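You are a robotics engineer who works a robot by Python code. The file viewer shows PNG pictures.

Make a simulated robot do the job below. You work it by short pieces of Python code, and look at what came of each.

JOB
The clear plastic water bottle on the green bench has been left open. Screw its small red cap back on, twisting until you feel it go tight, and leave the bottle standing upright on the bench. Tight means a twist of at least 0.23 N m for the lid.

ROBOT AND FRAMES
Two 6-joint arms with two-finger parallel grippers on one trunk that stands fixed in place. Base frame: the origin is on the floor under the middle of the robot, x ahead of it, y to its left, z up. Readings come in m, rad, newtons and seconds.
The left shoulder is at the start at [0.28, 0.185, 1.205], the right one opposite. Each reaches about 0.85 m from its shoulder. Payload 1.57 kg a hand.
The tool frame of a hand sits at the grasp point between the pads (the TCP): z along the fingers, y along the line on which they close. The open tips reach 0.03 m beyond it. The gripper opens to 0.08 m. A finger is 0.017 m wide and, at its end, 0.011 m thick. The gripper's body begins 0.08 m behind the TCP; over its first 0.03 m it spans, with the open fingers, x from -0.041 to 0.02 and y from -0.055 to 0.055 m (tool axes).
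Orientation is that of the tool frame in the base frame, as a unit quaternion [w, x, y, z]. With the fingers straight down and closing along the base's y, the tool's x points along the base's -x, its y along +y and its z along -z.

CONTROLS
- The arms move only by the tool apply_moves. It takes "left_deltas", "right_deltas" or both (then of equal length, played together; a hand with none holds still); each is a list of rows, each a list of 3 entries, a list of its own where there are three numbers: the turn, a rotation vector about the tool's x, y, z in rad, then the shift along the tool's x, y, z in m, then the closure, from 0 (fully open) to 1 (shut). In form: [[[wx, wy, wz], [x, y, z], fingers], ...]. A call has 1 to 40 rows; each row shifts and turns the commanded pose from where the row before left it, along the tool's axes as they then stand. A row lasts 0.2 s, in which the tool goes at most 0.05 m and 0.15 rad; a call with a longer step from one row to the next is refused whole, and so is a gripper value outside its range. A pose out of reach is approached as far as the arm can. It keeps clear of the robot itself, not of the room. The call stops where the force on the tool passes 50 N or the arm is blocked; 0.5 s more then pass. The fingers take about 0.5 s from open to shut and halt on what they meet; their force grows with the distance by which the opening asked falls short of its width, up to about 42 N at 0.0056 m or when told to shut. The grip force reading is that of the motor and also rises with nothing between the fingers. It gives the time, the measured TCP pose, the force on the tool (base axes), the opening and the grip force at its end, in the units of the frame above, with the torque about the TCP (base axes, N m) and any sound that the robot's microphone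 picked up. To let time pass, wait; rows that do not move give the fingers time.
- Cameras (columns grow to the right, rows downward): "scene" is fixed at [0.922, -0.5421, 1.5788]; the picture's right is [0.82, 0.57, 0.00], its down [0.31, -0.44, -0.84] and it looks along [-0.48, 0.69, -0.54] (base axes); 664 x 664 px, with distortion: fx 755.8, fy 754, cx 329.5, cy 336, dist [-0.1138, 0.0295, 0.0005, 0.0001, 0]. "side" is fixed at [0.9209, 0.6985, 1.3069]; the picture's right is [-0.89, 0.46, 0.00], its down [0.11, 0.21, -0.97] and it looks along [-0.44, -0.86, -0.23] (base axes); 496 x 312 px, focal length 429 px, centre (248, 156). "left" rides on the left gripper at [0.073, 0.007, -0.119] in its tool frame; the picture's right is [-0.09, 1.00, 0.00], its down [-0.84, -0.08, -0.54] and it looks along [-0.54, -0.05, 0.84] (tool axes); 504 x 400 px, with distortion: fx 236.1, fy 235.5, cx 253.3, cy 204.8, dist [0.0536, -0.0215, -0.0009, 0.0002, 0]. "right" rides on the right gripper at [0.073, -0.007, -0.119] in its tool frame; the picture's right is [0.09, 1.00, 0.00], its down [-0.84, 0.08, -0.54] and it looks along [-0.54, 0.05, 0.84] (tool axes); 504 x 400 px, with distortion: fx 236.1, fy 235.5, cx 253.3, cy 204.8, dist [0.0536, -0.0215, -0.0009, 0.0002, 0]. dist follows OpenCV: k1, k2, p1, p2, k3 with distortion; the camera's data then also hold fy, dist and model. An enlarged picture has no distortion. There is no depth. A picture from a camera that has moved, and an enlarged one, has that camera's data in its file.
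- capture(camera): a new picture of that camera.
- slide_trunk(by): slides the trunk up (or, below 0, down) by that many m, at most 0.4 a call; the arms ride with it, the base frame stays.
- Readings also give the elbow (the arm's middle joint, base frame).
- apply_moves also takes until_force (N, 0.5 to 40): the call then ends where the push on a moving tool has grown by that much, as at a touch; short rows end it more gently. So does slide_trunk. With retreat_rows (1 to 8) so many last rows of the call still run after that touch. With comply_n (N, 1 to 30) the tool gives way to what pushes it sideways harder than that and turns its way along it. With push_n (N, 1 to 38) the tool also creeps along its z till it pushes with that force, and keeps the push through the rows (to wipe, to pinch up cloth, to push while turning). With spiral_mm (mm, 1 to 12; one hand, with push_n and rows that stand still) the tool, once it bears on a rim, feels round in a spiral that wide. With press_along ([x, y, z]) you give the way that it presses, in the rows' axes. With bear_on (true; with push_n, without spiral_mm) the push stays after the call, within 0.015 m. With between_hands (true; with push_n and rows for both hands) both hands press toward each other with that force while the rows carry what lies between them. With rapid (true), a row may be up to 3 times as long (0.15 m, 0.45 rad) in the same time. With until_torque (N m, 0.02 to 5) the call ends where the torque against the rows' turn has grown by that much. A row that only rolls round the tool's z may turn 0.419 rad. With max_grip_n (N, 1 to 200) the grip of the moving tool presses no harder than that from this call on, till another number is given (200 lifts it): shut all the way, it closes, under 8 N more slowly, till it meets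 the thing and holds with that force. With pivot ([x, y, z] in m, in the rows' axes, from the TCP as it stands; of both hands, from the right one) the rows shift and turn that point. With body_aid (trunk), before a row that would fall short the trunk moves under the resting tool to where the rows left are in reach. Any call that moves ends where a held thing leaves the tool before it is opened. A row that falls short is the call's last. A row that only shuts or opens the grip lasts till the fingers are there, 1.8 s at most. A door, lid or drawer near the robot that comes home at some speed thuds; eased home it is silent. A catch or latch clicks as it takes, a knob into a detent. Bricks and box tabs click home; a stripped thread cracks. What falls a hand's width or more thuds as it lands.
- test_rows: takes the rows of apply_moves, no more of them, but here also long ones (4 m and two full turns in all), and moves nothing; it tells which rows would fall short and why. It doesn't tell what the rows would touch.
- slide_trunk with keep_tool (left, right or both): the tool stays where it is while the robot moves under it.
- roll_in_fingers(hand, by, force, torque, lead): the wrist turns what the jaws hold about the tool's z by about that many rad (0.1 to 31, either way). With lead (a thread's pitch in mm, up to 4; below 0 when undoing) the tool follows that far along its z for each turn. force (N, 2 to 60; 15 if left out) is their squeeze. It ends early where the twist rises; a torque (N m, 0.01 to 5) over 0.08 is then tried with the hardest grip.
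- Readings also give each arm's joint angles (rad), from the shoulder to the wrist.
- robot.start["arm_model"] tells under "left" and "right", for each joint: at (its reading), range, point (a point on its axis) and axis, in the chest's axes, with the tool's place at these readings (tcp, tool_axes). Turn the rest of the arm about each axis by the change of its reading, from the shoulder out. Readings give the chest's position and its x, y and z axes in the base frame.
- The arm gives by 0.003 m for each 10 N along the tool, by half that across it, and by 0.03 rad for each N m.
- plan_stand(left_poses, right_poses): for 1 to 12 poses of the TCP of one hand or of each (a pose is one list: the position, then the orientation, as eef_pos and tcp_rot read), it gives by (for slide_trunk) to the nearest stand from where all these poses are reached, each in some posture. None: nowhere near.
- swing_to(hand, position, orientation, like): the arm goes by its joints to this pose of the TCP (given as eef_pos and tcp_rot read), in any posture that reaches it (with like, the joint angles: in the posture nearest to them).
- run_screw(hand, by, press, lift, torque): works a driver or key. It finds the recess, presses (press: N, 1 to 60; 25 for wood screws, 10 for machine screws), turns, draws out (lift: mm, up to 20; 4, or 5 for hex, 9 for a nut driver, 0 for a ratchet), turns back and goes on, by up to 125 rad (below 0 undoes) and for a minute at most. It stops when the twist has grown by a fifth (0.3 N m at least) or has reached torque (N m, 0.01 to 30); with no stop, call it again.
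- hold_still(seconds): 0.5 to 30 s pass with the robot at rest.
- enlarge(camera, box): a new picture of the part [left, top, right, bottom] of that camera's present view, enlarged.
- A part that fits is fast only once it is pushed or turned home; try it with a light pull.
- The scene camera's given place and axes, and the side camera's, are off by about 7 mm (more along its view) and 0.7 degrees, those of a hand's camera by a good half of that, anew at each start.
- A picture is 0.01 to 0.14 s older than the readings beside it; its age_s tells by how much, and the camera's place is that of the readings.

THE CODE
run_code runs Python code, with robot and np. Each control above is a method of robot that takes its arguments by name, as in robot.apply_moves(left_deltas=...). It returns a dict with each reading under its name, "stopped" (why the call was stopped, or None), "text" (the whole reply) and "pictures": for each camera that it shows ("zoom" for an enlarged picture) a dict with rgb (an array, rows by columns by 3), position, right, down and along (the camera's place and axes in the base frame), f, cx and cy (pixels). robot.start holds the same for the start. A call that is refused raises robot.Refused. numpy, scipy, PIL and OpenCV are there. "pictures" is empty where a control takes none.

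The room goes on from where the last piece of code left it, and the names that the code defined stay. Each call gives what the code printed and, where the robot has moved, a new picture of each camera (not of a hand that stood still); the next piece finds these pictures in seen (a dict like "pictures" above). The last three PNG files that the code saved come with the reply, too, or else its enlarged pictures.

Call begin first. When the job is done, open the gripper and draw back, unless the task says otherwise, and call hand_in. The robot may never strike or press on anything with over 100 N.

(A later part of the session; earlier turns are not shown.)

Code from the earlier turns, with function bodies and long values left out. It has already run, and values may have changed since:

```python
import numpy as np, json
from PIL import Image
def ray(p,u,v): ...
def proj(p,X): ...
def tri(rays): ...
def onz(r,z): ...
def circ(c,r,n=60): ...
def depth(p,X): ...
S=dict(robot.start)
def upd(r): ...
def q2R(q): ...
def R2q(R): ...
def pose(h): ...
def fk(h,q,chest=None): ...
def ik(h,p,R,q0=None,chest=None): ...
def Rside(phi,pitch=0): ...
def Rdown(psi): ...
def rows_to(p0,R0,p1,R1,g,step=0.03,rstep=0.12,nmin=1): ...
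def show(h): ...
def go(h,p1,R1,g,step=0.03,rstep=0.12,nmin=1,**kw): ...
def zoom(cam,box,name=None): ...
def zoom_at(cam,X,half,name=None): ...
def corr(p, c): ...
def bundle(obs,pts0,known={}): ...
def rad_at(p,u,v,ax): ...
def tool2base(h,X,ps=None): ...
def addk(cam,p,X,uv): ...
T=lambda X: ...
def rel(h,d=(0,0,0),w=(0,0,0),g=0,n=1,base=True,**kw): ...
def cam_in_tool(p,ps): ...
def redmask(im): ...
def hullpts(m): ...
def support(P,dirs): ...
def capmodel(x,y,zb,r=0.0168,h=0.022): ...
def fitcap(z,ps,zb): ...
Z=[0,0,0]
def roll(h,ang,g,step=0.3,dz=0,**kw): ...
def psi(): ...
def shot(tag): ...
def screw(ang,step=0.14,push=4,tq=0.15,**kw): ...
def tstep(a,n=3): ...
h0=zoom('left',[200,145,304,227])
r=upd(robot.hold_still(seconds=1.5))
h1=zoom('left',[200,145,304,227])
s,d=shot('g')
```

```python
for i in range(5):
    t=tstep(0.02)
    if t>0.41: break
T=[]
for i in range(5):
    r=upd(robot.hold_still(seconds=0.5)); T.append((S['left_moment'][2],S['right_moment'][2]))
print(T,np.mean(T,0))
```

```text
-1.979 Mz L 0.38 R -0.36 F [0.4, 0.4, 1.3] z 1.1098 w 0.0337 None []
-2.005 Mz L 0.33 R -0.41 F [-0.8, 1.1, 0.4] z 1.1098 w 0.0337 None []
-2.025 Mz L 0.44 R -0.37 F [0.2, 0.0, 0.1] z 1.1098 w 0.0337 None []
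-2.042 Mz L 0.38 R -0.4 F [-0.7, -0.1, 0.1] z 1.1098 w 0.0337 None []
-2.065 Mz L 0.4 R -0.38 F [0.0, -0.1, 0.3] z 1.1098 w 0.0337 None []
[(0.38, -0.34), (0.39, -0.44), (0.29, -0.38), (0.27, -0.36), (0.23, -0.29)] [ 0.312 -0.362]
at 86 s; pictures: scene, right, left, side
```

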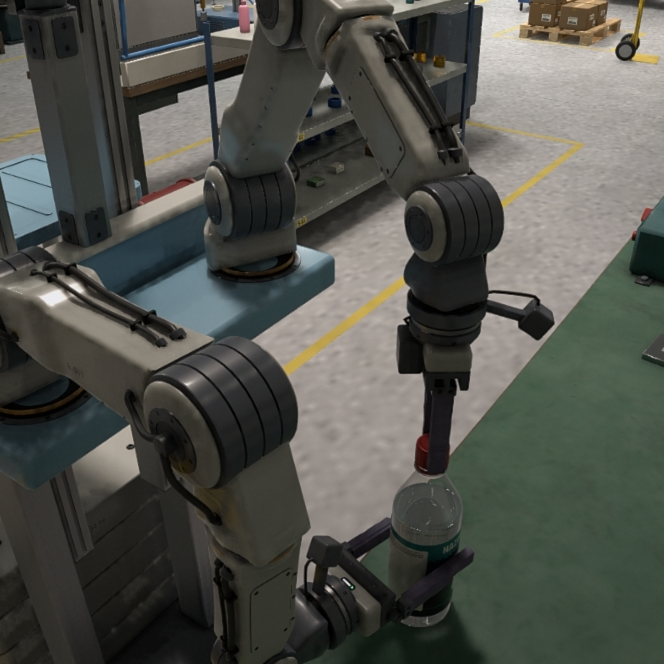

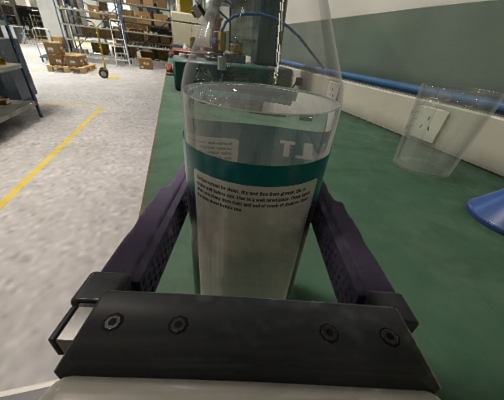

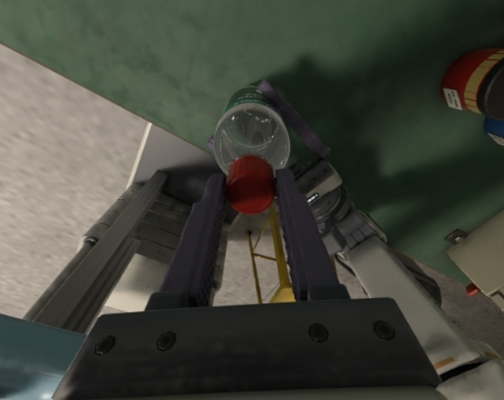

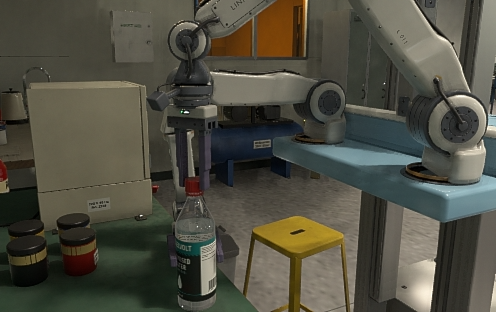

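```python
z0=pose('left')[0][2]
r=upd(robot.apply_moves(left_deltas=[[Z,[0,0,-0.0005],1.0]]*6,until_force=3)); print(r['stopped']); show('left'); show('right')
dz=pose('left')[0][2]-z0; print('rise',dz)
r=upd(robot.apply_moves(left_deltas=[[Z,Z,0.3]]*3)); print(r['stopped']); show('left'); show('right')
r=rel('left',[0,0,0.08],g=0.3,n=6)
s,d=shot('h'); Image.fromarray(d['rgb']).resize((992,624),Image.LANCZOS).save('sd.png')
```

```text
stopped in row 4 (left hand): the force on the tool changed by as much as was asked; the commanded pose now lies on the row's line, as far along as the tool got
left p [ 0.6746 -0.012   1.11  ] x [ 0.821  0.571 -0.001] z [-0.003  0.001 -1.   ] F [1.2, 0.3, -0.4] M [0.21, 0.16, 0.11] w 0.0337 gf 12.7 q [-0.463, 0.489, 0.0, 1.714, -0.002, 0.942, -2.07]
right p [ 0.6741 -0.0139  0.9497] x [0.001 0.003 1.   ] z [ 0.272  0.962 -0.003] F [-1.0, 1.0, 1.0] M [-0.04, 0.0, -0.1] w 0.0729 gf 13.6 q [0.136, 1.344, 0.0, 1.892, 1.709, 1.581, -0.091]
rise -9.999999999998899e-05
None
left p [ 0.6764 -0.013   1.1098] x [0.816 0.578 0.001] z [-0.001  0.004 -1.   ] F [-0.1, -0.5, -0.2] M [0.01, 0.0, 0.0] w 0.0555 gf 0.1 q [-0.464, 0.492, 0.0, 1.709, -0.002, 0.942, -2.061]
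right p [ 0.6742 -0.0141  0.9497] x [0.003 0.001 1.   ] z [ 0.266  0.964 -0.001] F [0.7, 0.5, -0.1] M [0.01, 0.03, -0.03] w 0.0731 gf 13.2 q [0.136, 1.344, 0.0, 1.888, 1.705, 1.581, -0.087]
left p [ 0.6742 -0.0125  1.1898] x [0.816 0.578 0.001] z [-0.001  0.004 -1.   ] F [0.8, 0.3, 1.2] M [0.0, -0.01, 0.01] w 0.0555 gf 0.1 q [-0.466, 0.394, 0.0, 1.573, -0.002, 1.178, -2.059]
at 90 s; pictures: scene, right, left, side, sc_h.png, sd.png
```

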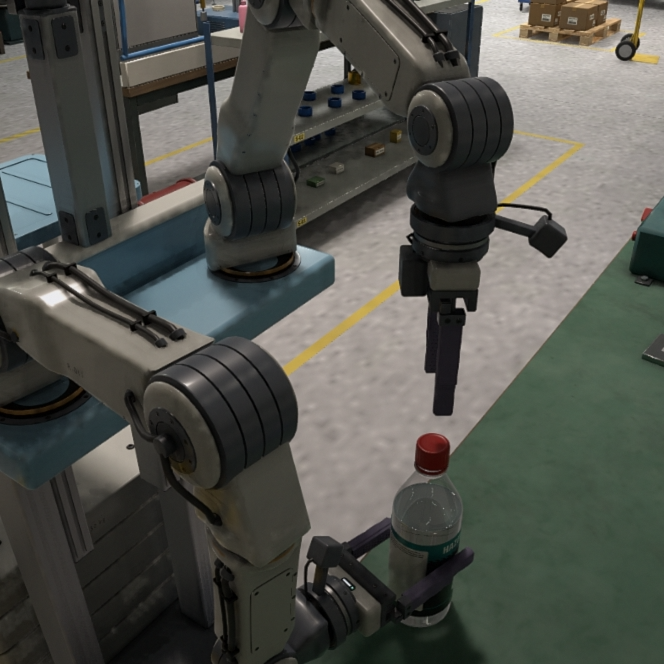

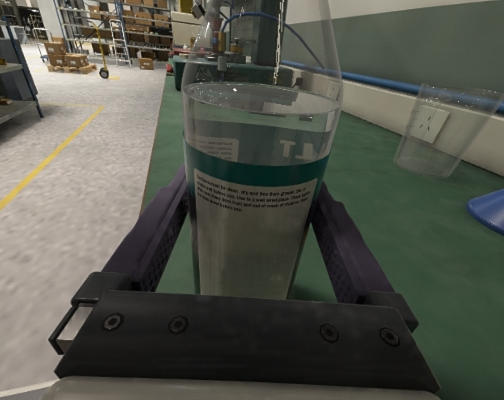

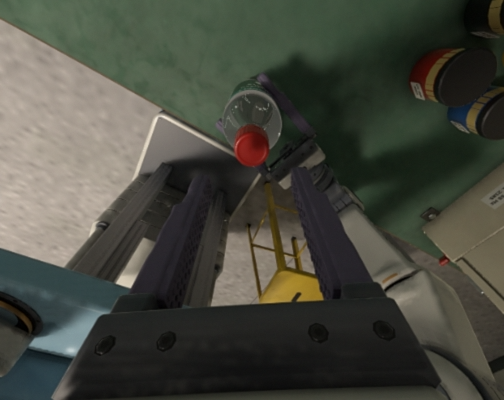

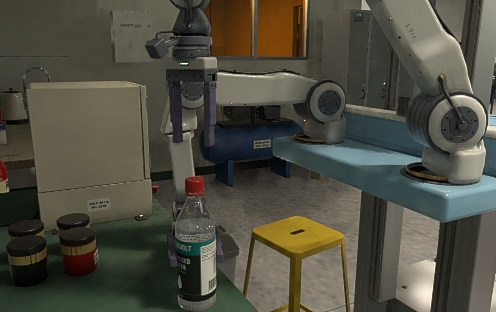

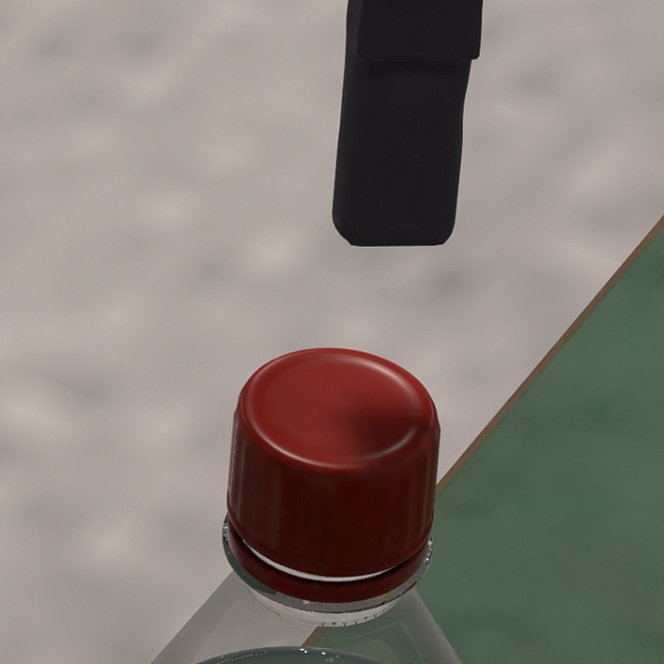

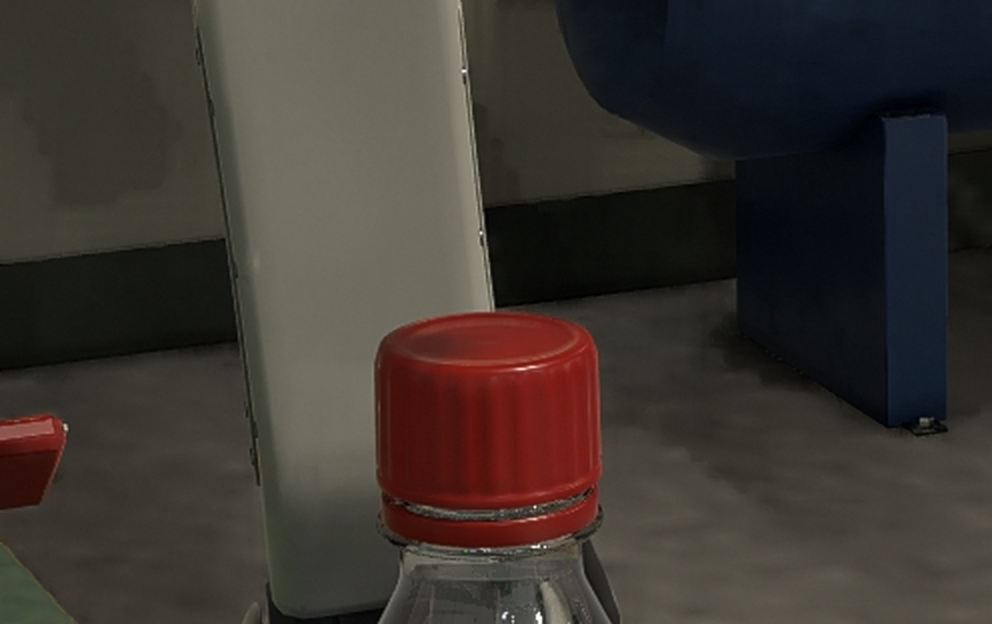

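```python
r=upd(robot.apply_moves(right_deltas=[[Z,Z,0.0]]*3)); print(r['stopped']); show('right')
zoom('right',[150,80,355,242],'r1')
r=rel('right',[0,0,-0.05],g=0,n=12,base=False,until_force=3)
zoom('right',[150,80,355,242],'r2')
```

```text
None
right p [ 0.6743 -0.0141  0.9495] x [0.005 0.    1.   ] z [ 0.267  0.964 -0.002] F [-0.5, -0.7, -0.3] M [0.02, 0.02, 0.0] w 0.0801 gf 0.1 q [0.136, 1.346, 0.0, 1.888, 1.705, 1.581, -0.087]
right p [ 0.6613 -0.062   0.95  ] x [ 0.002 -0.     1.   ] z [ 0.266  0.964 -0.   ] F [-0.7, -0.5, -0.2] M [0.02, 0.01, 0.03] w 0.0801 gf 0.0 q [0.283, 1.346, 0.0, 1.899, 1.559, 1.567, -0.099]
at 93 s; pictures: scene, right, side, r1.png, r2.png
```

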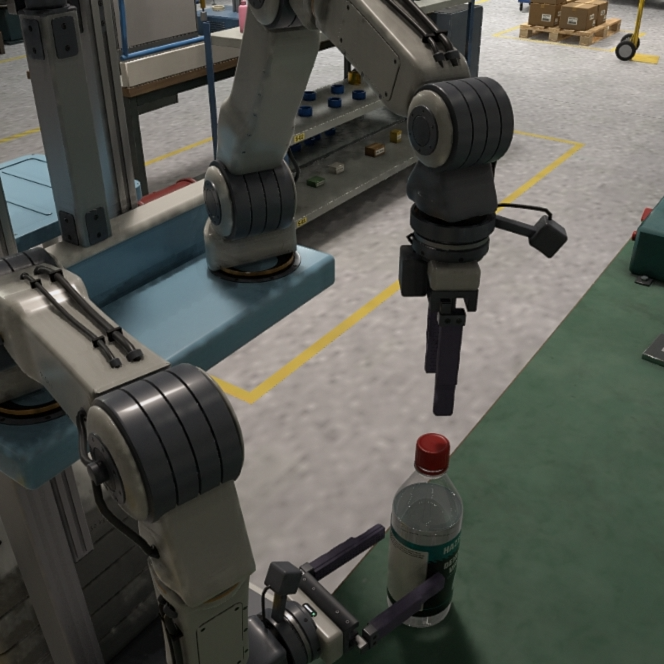

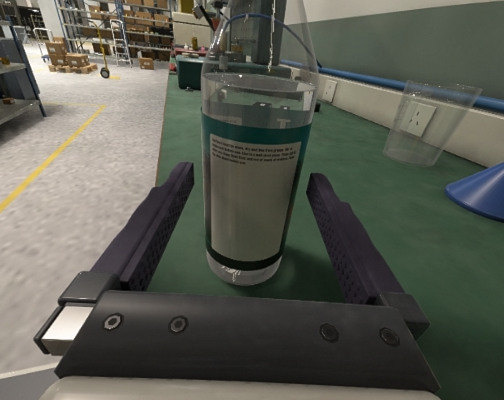

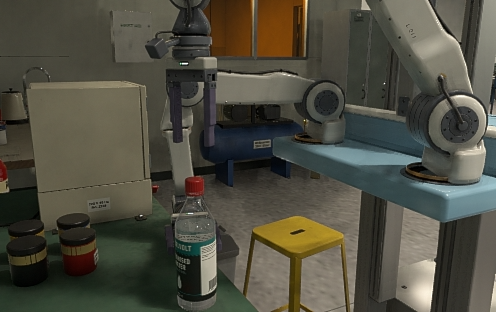

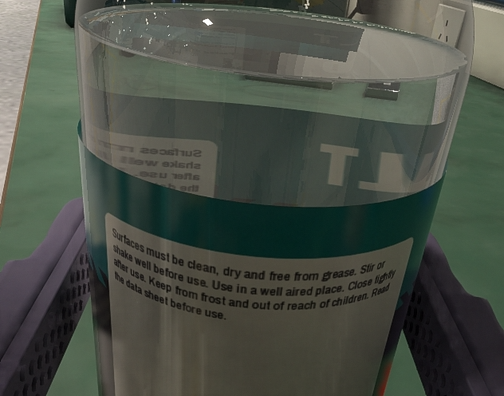

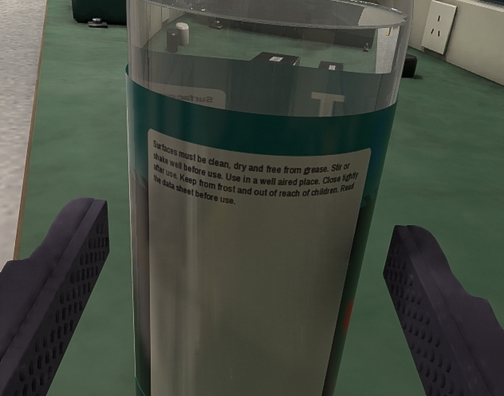

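```python
r=rel('right',[0,0,-0.06],g=0,n=4,base=False)
go('right',[0.60,-0.17,1.10],None,0,step=0.025)
r=rel('left',[0,0,0.06],g=0,n=3)
go('left',[0.60,0.20,1.30],None,0,step=0.03)
r=upd(robot.hold_still(seconds=1.5))
zoom('right',[200,110,380,253],'f0')
zoom('scene',[340,420,560,640],'f1'); d=zoom('side',[80,165,313,312]); Image.fromarray(d['rgb']).resize((992,624),Image.LANCZOS).save('f2.png')
```

```text
right p [ 0.6435 -0.1206  0.9488] x [ 0.002 -0.     1.   ] z [ 0.266  0.964 -0.   ] F [-0.2, -0.6, -0.2] M [0.0, 0.0, -0.01] w 0.0801 gf 0.1 q [0.466, 1.347, 0.0, 1.876, 1.377, 1.553, -0.077]
right p [ 0.5994 -0.1687  1.1027] x [0.004 0.001 1.   ] z [ 0.269  0.963 -0.003] F [-0.6, -0.1, -0.2] M [0.01, 0.01, 0.02] w 0.0801 gf 0.1 q [0.658, 0.867, 0.0, 2.206, 1.185, 1.593, 0.066]
left p [ 0.6738 -0.0137  1.2492] x [0.816 0.578 0.001] z [-0.001  0.004 -1.   ] F [-0.1, -0.6, -0.1] M [-0.02, 0.0, 0.04] w 0.08 gf 0.1 q [-0.466, 0.361, 0.0, 1.419, -0.002, 1.365, -2.061]
left p [0.598  0.2012 1.2996] x [ 0.817  0.576 -0.003] z [-0.001 -0.003 -1.   ] F [0.9, 0.9, 0.8] M [0.03, 0.0, 0.02] w 0.08 gf 0.0 q [0.051, -0.028, 0.0, 1.752, -0.002, 1.419, -2.578]
at 102 s; pictures: scene, right, left, side, f0.png, f1.png, f2.png
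```

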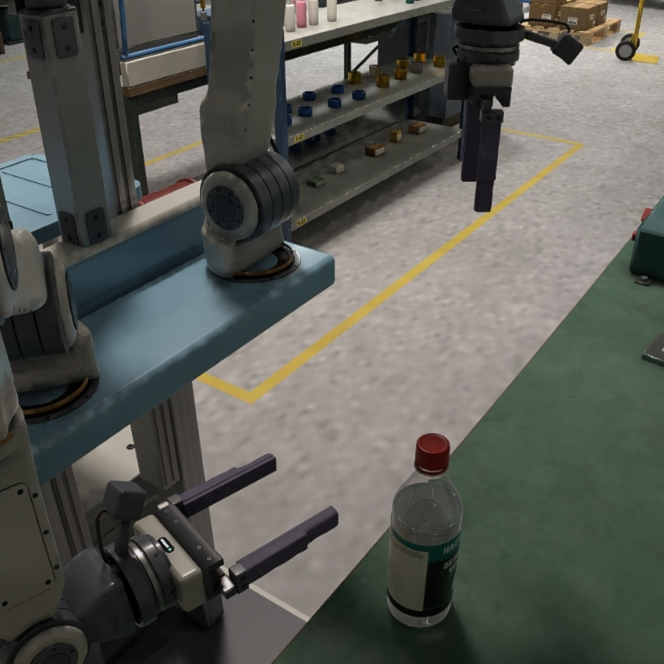

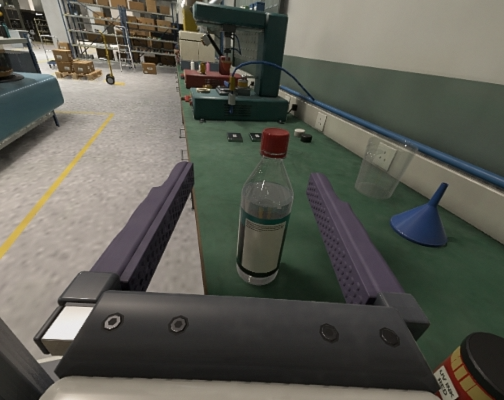

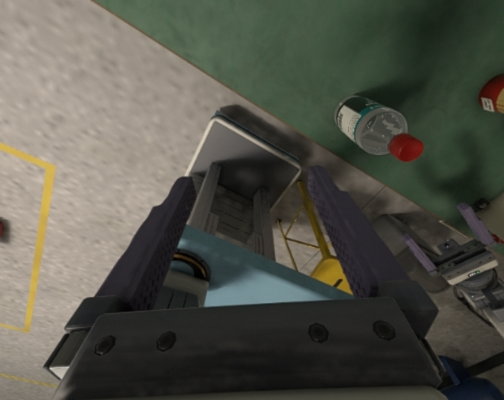

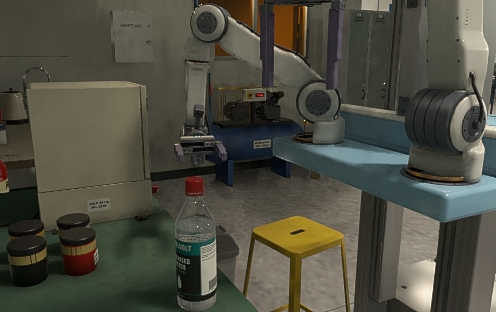

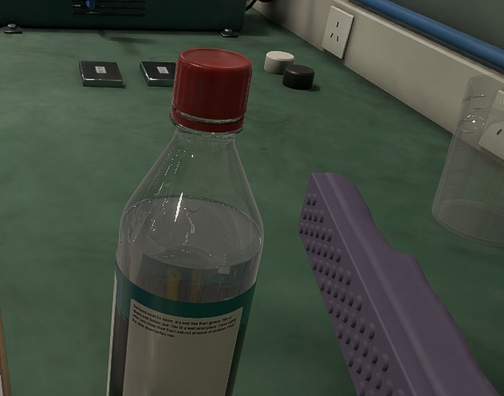

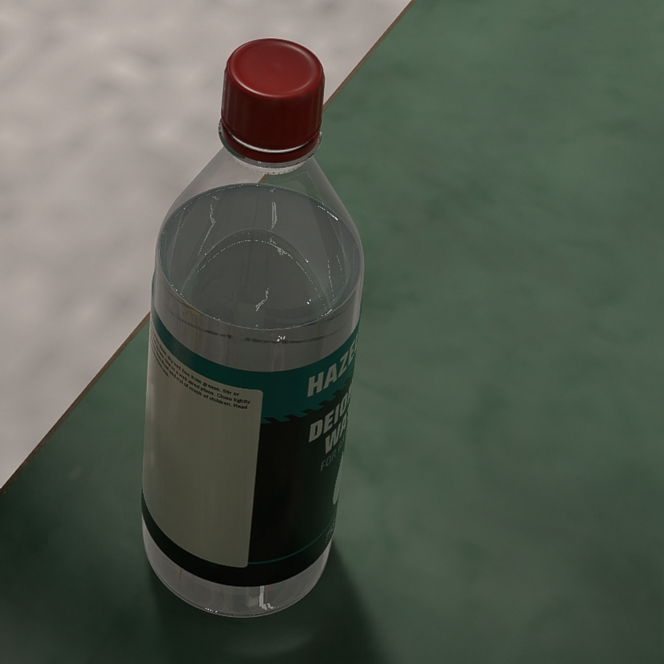

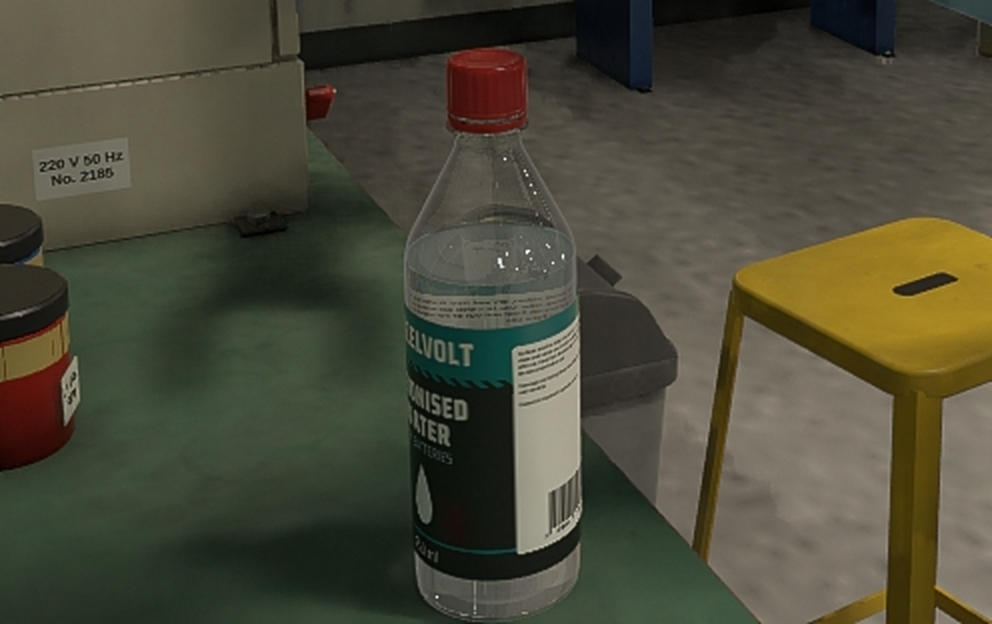

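Request:
hand_in()

```text
Handed in.
```

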